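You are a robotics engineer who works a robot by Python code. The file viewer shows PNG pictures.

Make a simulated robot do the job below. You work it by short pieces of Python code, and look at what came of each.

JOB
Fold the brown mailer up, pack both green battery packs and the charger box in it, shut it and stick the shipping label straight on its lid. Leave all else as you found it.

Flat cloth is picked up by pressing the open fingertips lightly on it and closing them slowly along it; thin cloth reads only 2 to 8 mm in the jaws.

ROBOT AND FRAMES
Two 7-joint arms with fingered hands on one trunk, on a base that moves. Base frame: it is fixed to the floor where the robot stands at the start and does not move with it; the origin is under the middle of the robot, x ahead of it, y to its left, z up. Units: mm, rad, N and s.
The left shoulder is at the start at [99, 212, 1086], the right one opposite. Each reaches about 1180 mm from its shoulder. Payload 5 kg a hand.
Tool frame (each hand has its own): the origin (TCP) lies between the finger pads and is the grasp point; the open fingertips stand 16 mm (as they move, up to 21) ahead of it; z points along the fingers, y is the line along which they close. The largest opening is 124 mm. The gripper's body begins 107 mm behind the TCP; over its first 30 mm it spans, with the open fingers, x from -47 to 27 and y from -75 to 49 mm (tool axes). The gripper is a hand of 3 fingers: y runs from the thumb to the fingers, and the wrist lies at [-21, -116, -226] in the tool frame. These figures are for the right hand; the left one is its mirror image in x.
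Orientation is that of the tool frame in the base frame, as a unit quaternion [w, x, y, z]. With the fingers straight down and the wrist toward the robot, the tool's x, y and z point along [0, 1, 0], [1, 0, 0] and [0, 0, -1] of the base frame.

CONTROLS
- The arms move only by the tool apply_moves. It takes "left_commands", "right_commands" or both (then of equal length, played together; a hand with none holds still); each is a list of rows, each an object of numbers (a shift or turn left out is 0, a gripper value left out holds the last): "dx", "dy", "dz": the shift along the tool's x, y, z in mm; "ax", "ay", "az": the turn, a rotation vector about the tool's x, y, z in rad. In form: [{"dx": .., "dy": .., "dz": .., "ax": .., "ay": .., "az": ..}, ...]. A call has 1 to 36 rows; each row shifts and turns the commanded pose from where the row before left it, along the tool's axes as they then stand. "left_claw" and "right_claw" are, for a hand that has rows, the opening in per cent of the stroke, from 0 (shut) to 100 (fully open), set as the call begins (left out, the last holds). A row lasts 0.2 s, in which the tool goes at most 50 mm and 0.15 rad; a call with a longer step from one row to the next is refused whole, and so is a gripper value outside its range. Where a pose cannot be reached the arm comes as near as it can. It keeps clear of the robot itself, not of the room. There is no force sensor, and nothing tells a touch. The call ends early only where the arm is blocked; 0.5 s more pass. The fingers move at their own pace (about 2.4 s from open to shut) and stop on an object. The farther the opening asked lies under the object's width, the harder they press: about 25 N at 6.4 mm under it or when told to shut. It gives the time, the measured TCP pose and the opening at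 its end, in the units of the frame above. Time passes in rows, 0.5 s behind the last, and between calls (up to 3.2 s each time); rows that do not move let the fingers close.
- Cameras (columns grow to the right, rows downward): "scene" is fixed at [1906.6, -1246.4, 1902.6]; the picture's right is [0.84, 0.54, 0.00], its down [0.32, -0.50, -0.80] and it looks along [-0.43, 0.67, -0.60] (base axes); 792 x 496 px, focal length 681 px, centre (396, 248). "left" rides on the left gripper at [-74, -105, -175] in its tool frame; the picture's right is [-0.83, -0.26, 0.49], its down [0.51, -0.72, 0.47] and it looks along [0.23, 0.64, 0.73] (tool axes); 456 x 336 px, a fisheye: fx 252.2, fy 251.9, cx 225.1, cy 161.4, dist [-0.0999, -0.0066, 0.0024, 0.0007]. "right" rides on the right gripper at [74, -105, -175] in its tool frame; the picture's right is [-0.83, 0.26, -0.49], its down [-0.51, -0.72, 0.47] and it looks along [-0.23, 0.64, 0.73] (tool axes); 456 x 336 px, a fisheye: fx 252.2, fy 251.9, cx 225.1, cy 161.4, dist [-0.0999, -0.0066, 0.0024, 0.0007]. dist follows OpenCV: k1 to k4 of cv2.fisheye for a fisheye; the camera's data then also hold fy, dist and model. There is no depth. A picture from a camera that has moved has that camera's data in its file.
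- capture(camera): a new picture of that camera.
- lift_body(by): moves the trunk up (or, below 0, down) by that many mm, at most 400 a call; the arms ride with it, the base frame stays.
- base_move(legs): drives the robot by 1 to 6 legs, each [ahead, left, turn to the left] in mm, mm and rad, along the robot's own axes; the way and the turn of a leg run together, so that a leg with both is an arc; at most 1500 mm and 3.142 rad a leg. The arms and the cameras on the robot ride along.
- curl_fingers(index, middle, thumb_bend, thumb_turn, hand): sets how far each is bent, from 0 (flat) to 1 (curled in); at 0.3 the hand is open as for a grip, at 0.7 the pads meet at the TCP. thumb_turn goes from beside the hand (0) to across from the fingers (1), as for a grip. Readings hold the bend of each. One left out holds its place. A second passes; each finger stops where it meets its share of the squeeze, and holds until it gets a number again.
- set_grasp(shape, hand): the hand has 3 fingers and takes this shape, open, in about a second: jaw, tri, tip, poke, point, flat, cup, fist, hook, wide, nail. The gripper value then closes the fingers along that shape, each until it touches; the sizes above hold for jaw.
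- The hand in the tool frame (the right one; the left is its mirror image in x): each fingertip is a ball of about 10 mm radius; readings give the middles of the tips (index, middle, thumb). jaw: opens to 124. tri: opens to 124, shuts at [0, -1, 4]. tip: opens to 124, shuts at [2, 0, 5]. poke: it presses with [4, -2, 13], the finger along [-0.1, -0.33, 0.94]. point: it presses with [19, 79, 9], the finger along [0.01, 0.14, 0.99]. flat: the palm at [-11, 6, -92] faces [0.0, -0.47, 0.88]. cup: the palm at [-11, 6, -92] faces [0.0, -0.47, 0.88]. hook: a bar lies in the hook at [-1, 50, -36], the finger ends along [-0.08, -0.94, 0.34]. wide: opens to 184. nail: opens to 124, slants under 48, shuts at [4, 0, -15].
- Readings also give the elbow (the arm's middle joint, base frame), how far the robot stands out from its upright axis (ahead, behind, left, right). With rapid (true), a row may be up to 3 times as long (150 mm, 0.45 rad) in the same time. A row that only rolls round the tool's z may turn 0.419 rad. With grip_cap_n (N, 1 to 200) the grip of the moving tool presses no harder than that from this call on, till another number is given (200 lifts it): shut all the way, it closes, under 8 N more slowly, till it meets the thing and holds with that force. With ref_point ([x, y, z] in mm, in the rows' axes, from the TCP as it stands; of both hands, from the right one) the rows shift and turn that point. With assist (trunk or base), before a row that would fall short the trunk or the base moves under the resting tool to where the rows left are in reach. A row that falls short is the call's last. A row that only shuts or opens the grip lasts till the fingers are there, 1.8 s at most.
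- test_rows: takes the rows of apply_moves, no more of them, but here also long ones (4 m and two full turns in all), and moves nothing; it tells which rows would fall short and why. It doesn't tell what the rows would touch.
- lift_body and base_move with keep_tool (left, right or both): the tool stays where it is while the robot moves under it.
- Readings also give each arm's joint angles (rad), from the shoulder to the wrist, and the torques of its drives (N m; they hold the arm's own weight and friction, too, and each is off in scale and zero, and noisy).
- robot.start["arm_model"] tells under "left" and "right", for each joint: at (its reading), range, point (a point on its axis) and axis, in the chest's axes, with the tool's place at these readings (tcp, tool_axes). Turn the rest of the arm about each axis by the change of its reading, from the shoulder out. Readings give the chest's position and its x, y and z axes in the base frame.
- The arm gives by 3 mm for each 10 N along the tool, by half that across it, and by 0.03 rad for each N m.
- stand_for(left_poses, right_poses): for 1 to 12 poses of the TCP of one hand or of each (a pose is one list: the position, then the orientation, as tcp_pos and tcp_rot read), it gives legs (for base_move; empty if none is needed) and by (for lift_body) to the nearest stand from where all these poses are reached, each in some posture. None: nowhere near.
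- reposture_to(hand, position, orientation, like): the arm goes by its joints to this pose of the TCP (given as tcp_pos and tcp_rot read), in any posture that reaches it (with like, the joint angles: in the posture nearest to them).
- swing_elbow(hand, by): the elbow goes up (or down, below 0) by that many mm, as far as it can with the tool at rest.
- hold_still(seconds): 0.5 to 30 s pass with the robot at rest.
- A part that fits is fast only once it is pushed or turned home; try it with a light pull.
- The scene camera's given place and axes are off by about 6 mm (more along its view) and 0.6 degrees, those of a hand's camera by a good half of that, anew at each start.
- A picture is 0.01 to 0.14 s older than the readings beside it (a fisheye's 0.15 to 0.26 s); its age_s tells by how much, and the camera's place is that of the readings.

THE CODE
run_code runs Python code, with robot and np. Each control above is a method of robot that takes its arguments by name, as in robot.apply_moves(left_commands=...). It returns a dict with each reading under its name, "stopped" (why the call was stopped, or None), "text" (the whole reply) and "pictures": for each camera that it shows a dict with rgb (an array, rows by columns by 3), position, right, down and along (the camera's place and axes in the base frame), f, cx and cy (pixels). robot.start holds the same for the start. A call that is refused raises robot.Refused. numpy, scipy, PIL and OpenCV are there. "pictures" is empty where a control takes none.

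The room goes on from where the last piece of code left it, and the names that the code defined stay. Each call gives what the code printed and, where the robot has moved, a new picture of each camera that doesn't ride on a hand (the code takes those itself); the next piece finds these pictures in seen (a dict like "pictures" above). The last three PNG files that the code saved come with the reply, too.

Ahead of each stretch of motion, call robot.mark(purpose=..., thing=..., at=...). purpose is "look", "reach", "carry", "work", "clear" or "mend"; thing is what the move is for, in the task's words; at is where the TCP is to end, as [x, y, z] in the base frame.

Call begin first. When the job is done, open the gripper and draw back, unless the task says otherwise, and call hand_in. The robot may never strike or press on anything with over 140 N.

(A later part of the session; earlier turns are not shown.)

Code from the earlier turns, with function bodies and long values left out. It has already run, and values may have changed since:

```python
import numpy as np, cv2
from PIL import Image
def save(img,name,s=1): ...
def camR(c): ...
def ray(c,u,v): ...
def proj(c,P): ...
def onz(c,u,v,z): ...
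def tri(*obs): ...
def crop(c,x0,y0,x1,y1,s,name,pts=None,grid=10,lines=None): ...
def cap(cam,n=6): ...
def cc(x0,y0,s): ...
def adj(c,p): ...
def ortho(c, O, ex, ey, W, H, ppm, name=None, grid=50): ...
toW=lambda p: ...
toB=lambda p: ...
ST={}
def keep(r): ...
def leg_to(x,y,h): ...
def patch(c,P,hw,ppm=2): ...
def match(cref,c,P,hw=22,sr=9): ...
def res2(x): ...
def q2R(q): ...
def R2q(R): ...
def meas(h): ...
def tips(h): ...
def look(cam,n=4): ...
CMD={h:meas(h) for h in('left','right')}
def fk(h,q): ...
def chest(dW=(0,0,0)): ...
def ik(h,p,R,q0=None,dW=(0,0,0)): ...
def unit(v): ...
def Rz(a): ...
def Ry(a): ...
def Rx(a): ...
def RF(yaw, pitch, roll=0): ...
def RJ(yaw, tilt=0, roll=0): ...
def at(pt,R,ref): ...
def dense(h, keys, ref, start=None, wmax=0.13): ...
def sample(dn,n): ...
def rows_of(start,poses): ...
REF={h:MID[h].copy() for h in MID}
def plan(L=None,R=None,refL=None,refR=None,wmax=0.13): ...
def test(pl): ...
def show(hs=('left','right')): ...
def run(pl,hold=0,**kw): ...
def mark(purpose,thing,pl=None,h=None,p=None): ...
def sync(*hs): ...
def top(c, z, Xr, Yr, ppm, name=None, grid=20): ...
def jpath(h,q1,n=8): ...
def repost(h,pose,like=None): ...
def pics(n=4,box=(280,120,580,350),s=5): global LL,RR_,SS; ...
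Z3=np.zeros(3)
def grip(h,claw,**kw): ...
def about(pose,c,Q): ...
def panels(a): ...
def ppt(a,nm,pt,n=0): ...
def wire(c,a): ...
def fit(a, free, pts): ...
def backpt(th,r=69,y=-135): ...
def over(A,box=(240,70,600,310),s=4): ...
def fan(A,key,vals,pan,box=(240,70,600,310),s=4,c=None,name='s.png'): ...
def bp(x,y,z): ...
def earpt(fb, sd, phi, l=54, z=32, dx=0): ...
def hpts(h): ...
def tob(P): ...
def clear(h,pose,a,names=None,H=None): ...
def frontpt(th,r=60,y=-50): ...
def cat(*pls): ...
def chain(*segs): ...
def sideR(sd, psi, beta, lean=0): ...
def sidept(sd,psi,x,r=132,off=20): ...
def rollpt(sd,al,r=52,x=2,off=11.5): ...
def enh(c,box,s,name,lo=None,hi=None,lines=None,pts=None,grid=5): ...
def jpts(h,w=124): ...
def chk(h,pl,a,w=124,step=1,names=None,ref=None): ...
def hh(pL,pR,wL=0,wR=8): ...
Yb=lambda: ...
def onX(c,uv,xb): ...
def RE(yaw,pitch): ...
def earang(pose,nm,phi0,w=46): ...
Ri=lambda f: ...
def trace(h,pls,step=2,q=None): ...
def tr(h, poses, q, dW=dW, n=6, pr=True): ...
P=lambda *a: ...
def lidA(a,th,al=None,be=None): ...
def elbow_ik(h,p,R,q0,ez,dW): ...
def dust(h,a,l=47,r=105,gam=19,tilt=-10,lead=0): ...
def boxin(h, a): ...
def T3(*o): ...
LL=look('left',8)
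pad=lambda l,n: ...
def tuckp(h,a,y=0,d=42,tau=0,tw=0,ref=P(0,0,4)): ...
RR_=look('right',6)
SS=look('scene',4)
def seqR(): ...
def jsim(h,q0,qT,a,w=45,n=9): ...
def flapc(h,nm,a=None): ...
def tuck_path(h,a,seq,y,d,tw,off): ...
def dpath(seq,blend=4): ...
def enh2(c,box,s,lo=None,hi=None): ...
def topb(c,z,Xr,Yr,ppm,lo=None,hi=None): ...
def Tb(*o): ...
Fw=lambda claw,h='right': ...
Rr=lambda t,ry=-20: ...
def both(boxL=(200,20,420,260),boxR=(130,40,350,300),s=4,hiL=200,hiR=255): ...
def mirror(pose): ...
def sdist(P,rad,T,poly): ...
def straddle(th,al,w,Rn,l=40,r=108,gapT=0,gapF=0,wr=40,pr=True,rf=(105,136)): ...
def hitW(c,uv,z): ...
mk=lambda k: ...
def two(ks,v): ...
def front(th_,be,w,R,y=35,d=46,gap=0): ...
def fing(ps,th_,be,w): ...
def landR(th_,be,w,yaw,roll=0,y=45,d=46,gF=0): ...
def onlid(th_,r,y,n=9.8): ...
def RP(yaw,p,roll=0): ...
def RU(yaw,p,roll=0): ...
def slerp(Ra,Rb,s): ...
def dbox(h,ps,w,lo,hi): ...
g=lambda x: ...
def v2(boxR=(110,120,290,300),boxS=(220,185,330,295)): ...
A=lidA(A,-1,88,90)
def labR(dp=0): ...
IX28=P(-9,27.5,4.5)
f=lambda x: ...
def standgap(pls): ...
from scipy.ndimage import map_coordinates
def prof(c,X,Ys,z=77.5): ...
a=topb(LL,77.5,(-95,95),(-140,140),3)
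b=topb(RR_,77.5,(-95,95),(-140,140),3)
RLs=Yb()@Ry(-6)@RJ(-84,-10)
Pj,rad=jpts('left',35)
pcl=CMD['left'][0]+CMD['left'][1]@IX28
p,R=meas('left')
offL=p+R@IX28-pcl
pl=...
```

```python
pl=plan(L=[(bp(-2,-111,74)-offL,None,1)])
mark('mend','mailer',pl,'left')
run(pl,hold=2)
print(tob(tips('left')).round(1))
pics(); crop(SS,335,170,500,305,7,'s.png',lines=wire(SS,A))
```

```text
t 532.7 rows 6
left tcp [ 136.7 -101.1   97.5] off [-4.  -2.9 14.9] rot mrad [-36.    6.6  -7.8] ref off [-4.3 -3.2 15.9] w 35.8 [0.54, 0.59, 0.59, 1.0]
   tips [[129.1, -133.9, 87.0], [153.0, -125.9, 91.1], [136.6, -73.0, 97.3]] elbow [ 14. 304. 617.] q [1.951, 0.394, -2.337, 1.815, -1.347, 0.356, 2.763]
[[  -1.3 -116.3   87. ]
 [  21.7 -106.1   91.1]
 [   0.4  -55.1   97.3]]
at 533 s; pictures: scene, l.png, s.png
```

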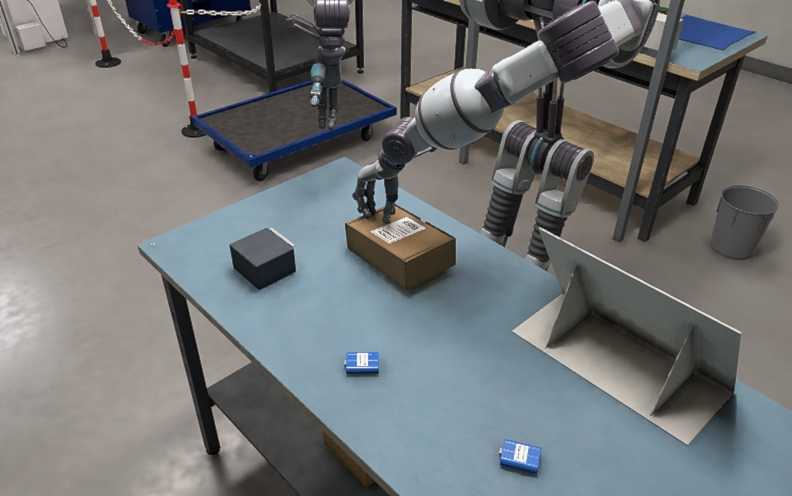

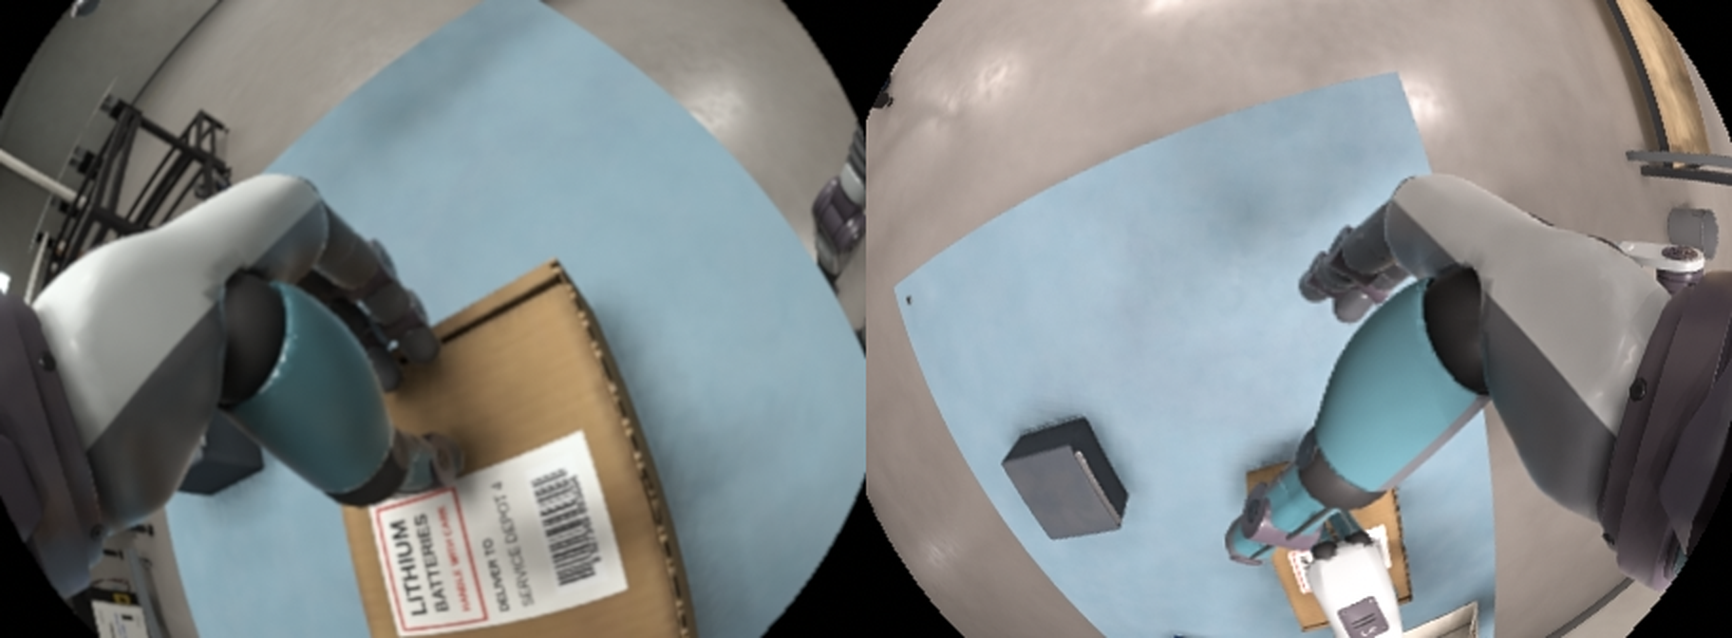

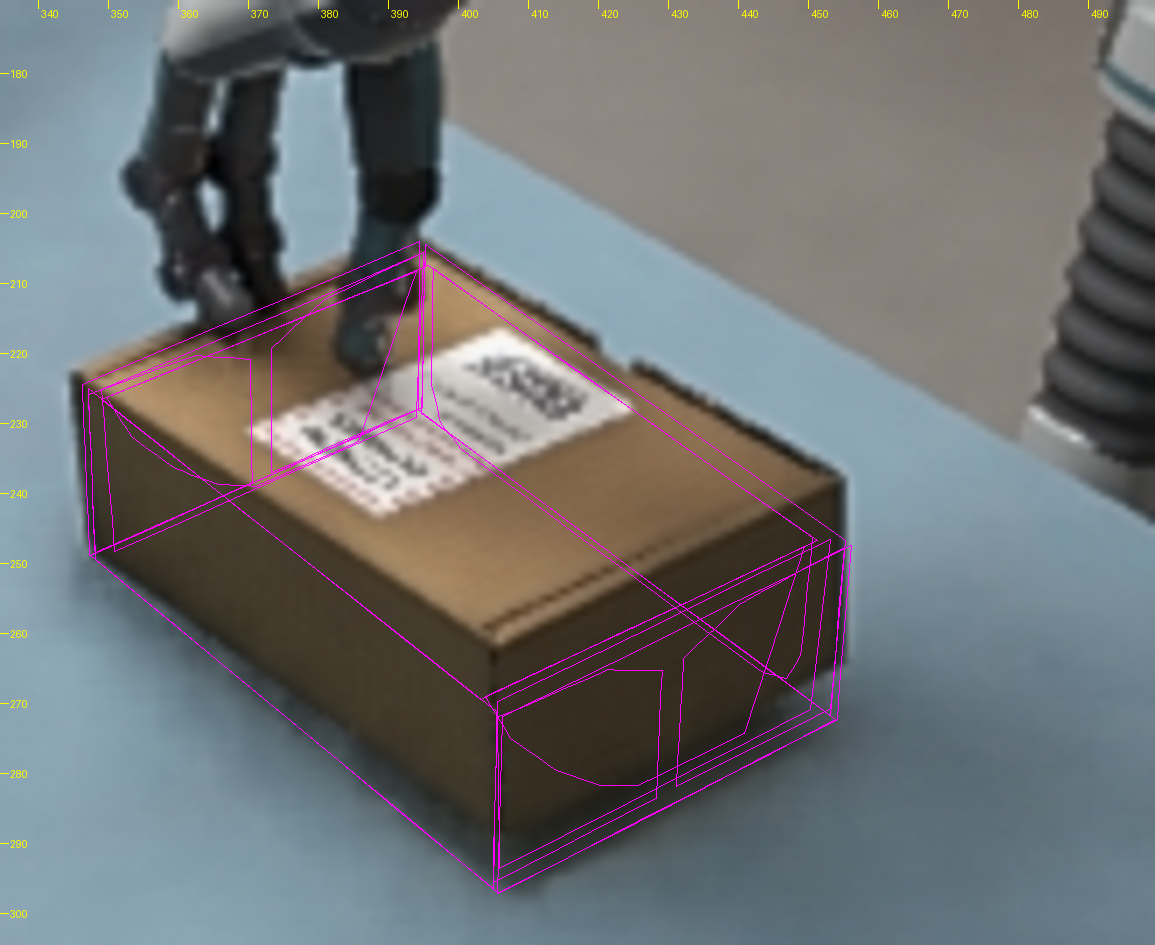

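```python
pl=plan(L=[(bp(-2,-109.5,80)-offL,None,1.2),(bp(-2,-110,85)-offL,None,1.0)])
mark('mend','mailer',pl,'left')
run(pl,hold=1)
print(tob(tips('left')).round(1))
pics(); crop(SS,335,170,500,305,7,'s.png',lines=wire(SS,A))
```

```text
t 535.6 rows 12
left tcp [ 137.7 -101.2   99.1] off [-3.2 -4.   5.5] rot mrad [-11.2   2.4  -4.4] ref off [-3.3 -4.   5.8] w 33.5 [0.57, 0.59, 0.59, 1.0]
   tips [[129.7, -128.4, 88.7], [155.0, -127.4, 91.5], [137.5, -73.1, 99.6]] elbow [ 13. 296. 623.] q [1.967, 0.38, -2.351, 1.82, -1.361, 0.361, 2.789]
[[  -1.2 -110.8   88.7]
 [  23.9 -107.4   91.5]
 [   1.3  -55.1   99.6]]
at 536 s; pictures: scene, l.png, s.png
```

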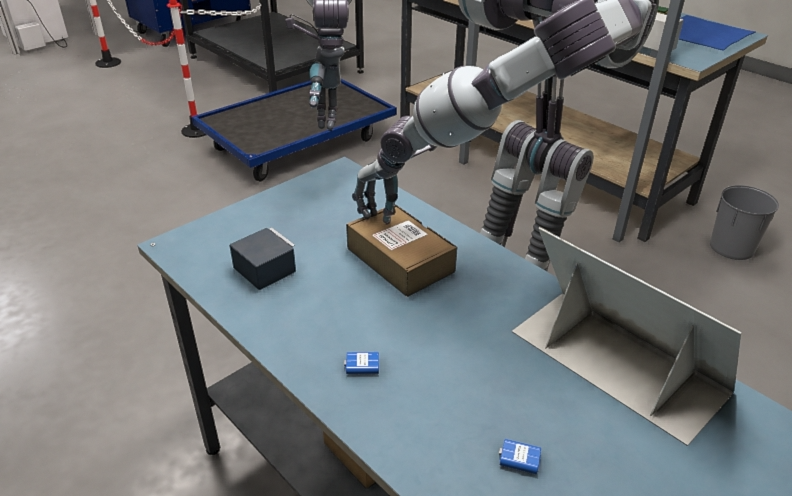

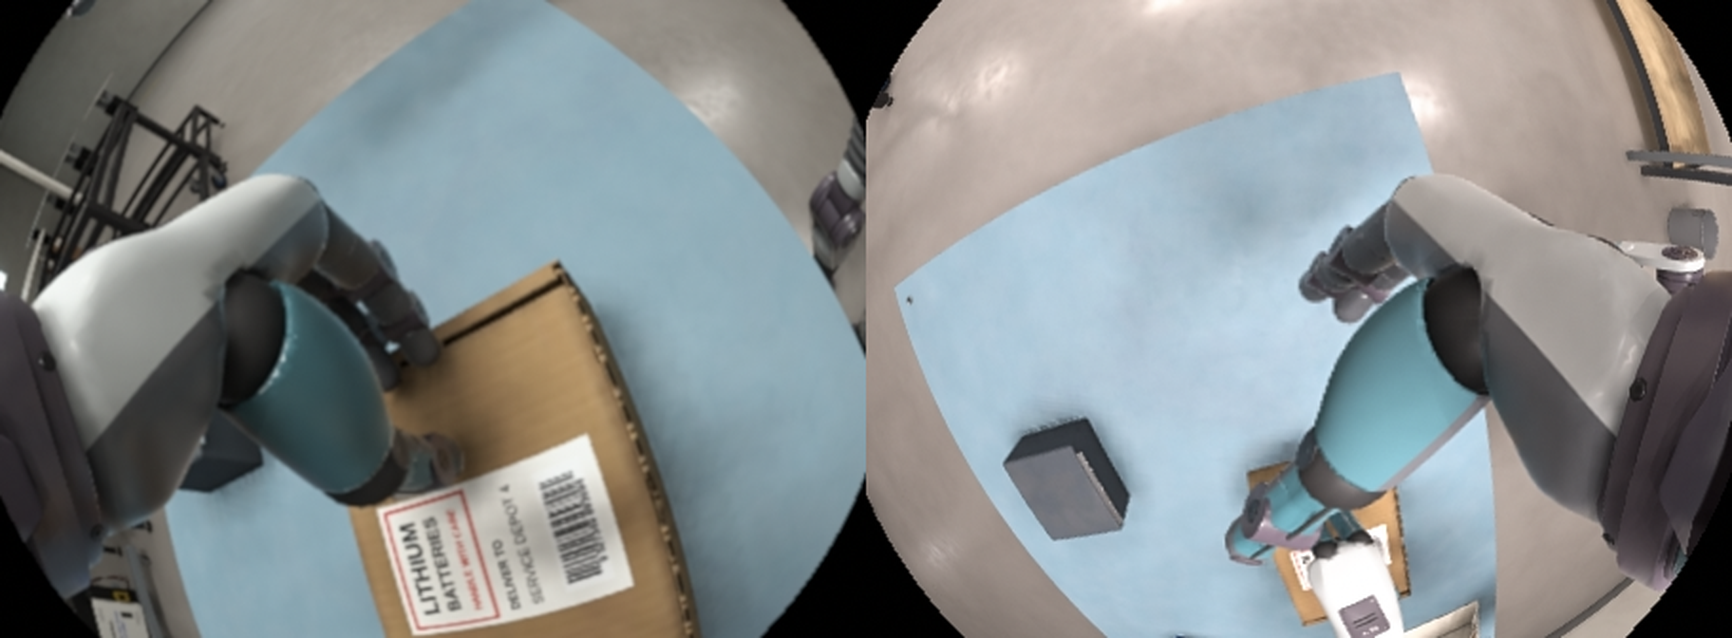

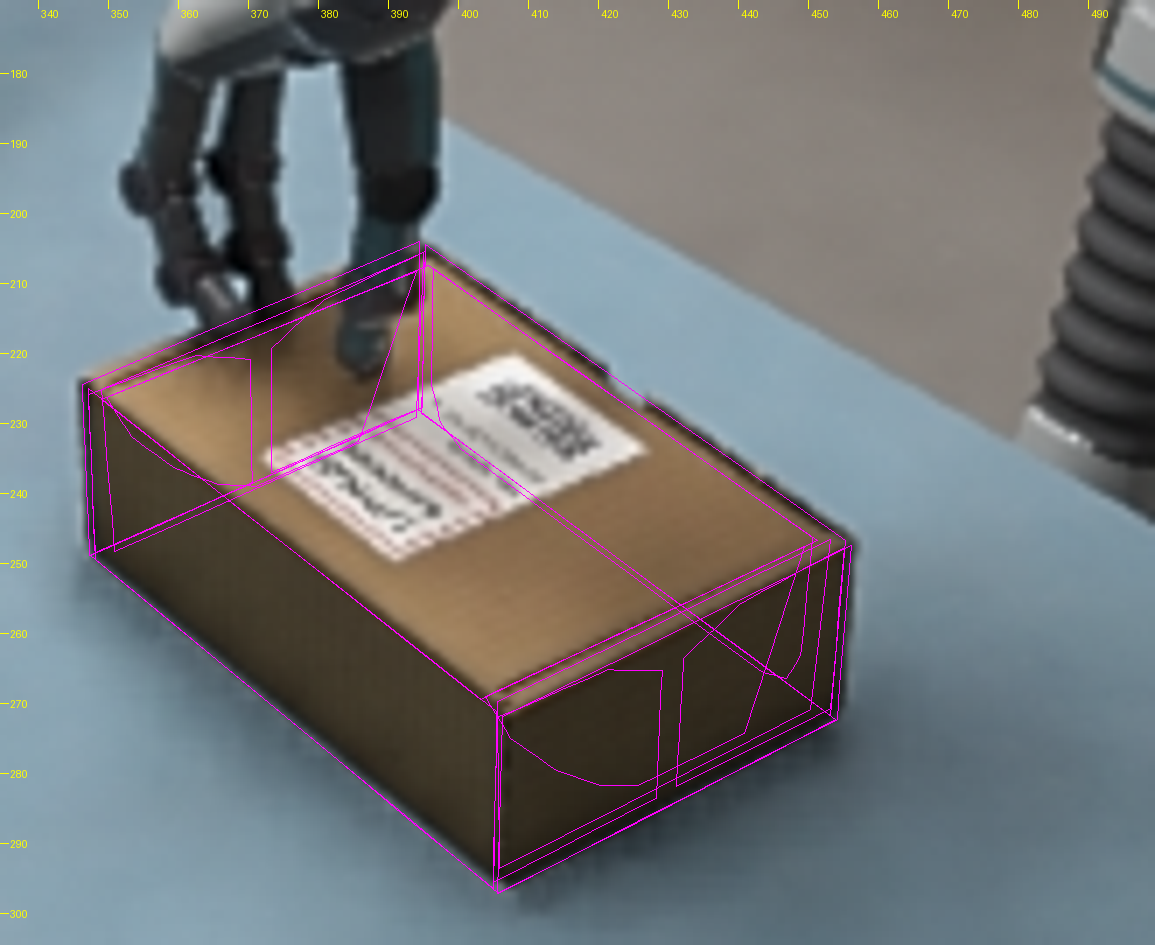

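```python
print(REF, offL, A)
pl=plan(L=[(bp(-2,-110.5,92)-offL,None,2),(bp(-2,-110,108)-offL,None,8)])
print({k:(len(v) if hasattr(v,'__len__') else v) for k,v in pl.items()})
print(test(pl))
```

```text
{'left': array([-9. , 27.5,  4.5]), 'right': array([0., 0., 0.])} [-4.1 -3.8  1.2] {'x': 141.5, 'y': -18.2, 'B': 90.00106543217285, 'yaw': -5.5, 'lid': 90.99893456782715, 'BL': 90, 'BR': 90, 'F': 89.39056554534619, 'FR': 90, 'OR': 90, 'IR': 180, 'FL': 90, 'OL': 89.63289046489193, 'IL': 180, 'tuck': 90, 'DR': 88, 'DL': 88, 'z': -0.5, 'tilt': 0.0}
{'left': 6}
6 rows: every row is in reach
left fingertips at the last pose, as now bent (base frame): [[1097.0, -48.0, 955.0], [1092.0, -72.0, 959.0], [1148.0, -68.0, 967.0]]
None
at 536 s; pictures: scene
```

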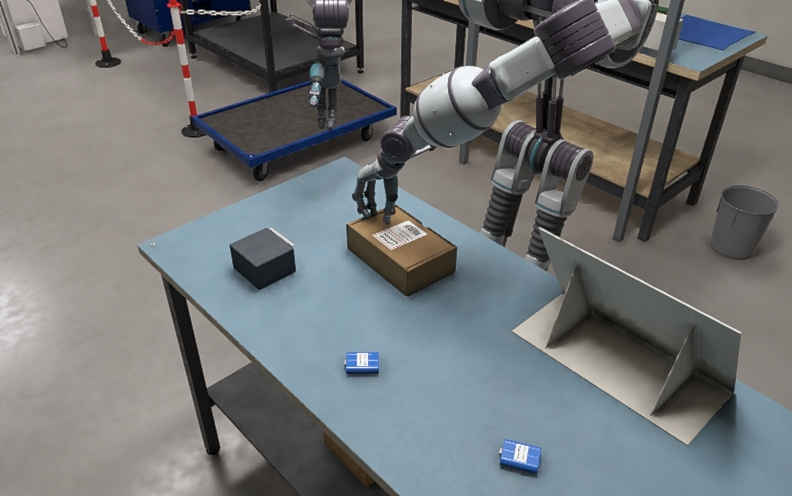

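```python
mark('clear','mailer',pl,'left'); r=run(pl)
REF['left']=Z3
pl2=plan(L=[(np.array([130.,-50,180]),None,30),(np.array([80.,130,280]),Yb()@RJ(-70,8),35)])
test(pl2); print(standgap(pl2['left']))
print([np.round(p).tolist() for p,R in pl2['left']])
print(ST['left_joint angles'])
```

```text
t 537.4 rows 6
left tcp [139.  -99.6 116.9] off [-1.8 -2.4  0.3] rot mrad [ 1.5  2.7 -3.7] ref off [-1.9 -2.3  0.3] w 33.9 [0.58, 0.59, 0.59, 1.0]
   tips [[132.7, -125.4, 107.0], [156.4, -125.7, 109.0], [138.8, -71.5, 117.7]] elbow [  8. 299. 638.] q [2.0, 0.386, -2.346, 1.84, -1.349, 0.386, 2.8]
9 rows: every row is in reach
left fingertips at the last pose, as now bent (base frame): [[1329.0, -51.0, 1128.0], [1329.0, -75.0, 1128.0], [1383.0, -59.0, 1122.0]]
[313, 316, 312, 297, 283, 270, 257, 245, 236]
[[138.0, -82.0, 141.0], [134.0, -65.0, 165.0], [128.0, -44.0, 186.0], [122.0, -18.0, 207.0], [114.0, 10.0, 226.0], [106.0, 39.0, 243.0], [98.0, 68.0, 257.0], [89.0, 99.0, 270.0], [80.0, 130.0, 280.0]]
[2.0, 0.386, -2.346, 1.84, -1.349, 0.386, 2.8]
at 537 s; pictures: scene
```

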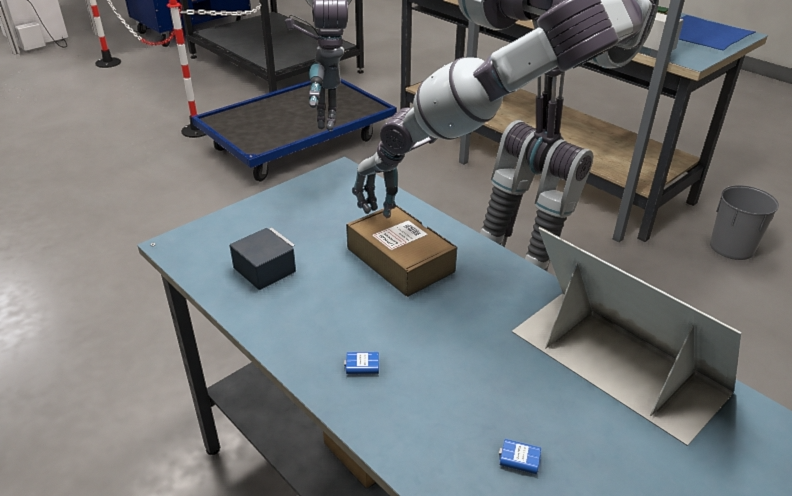

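```python
mark('clear','mailer',pl2,'left'); r=run(pl2,left_claw=100)
pics(); crop(SS,330,185,480,305,7,'s.png')
print(ST.get('left_opening'), [k for k in ST.keys()])
```

```text
t 539.8 rows 9
left tcp [ 77.1 126.3 278.5] off [-2.9 -3.7 -1.5] rot mrad [0.8 0.7 1.3] ref off [-2.9 -3.7 -1.5] w 114.6 [0.31, 0.3, 0.34, 0.97]
   tips [[85.7, 55.0, 284.5], [110.0, 61.5, 283.7], [59.1, 196.0, 266.4]] elbow [-236.  587.  592.] q [2.147, 1.208, -2.189, 2.135, -1.042, 0.644, 2.424]
None ['stopped', 'time_s', 'left_tcp_pos', 'left_tcp_rot', 'left_gripper_width', 'left_shape', 'left_bend', 'left_fingertips', 'left_joint angles', 'left_joint torques', 'left_elbow', 'right_tcp_pos', 'right_tcp_rot', 'right_gripper_width', 'right_shape', 'right_bend', 'right_fingertips', 'right_joint angles', 'right_joint torques', 'right_elbow', 'trunk travel left (down, up)', 'robot x, y, heading', 'stands out', 'chest position', 'chest axes', 'arm_model', 'cut short', 'right hand out of reach, approached as far as the arm can', "left joints allow a turn about the tool's z of", "right joints allow a turn about the tool's z of", 'taken']
at 540 s; pictures: scene, l.png, s.png
```

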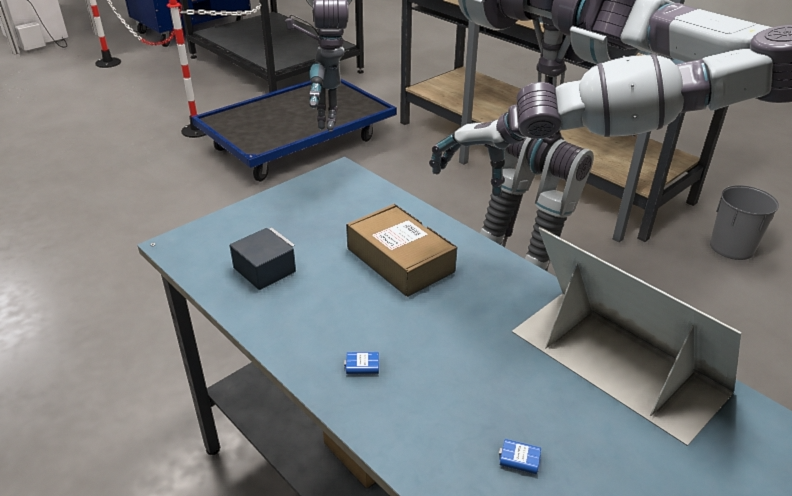

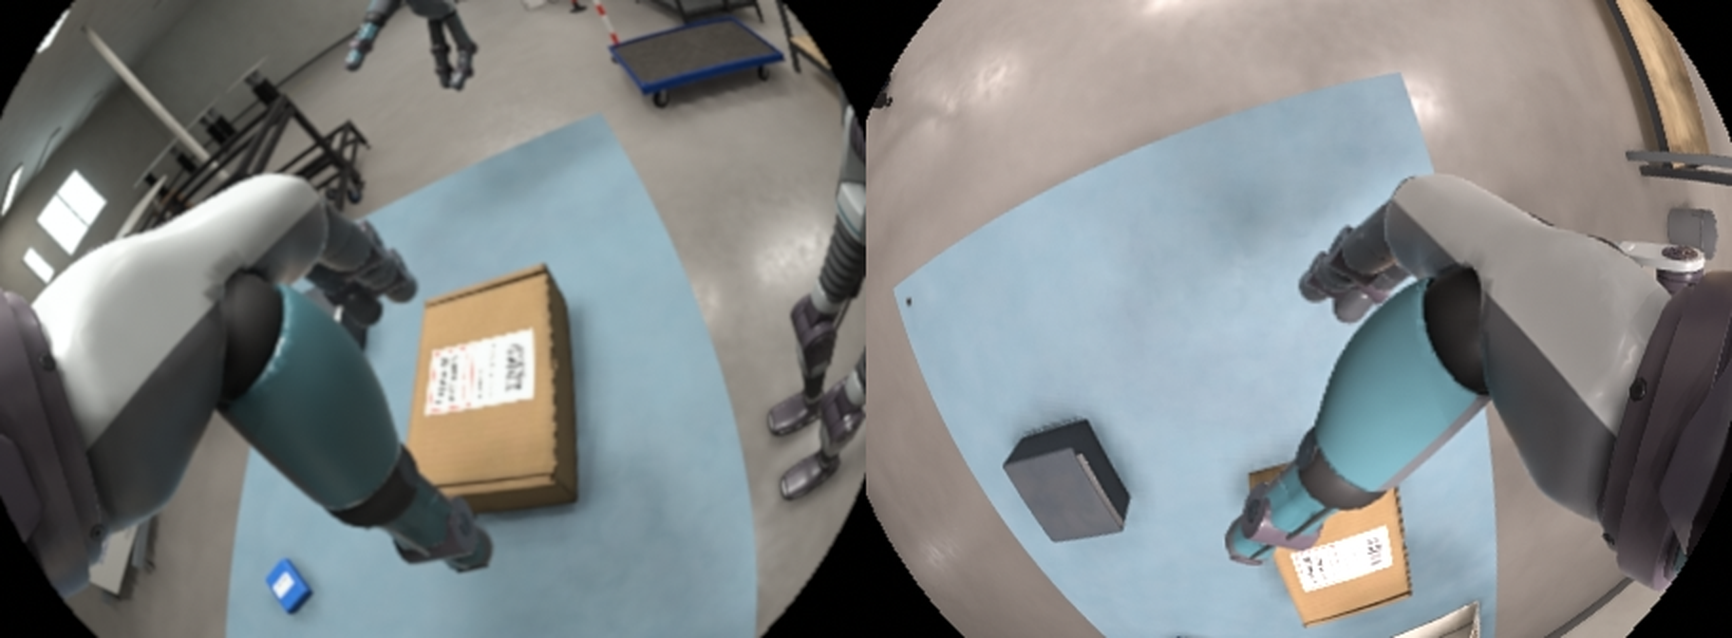

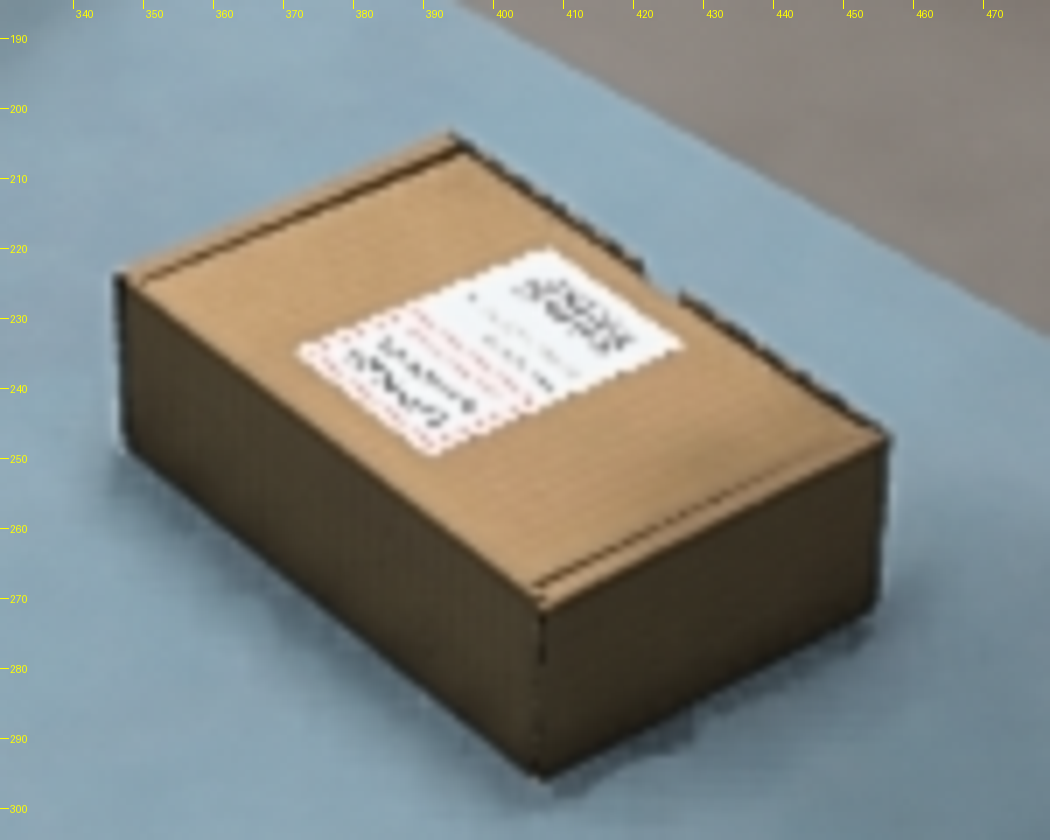

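Request:
hand_in()

```text
Handed in.
```

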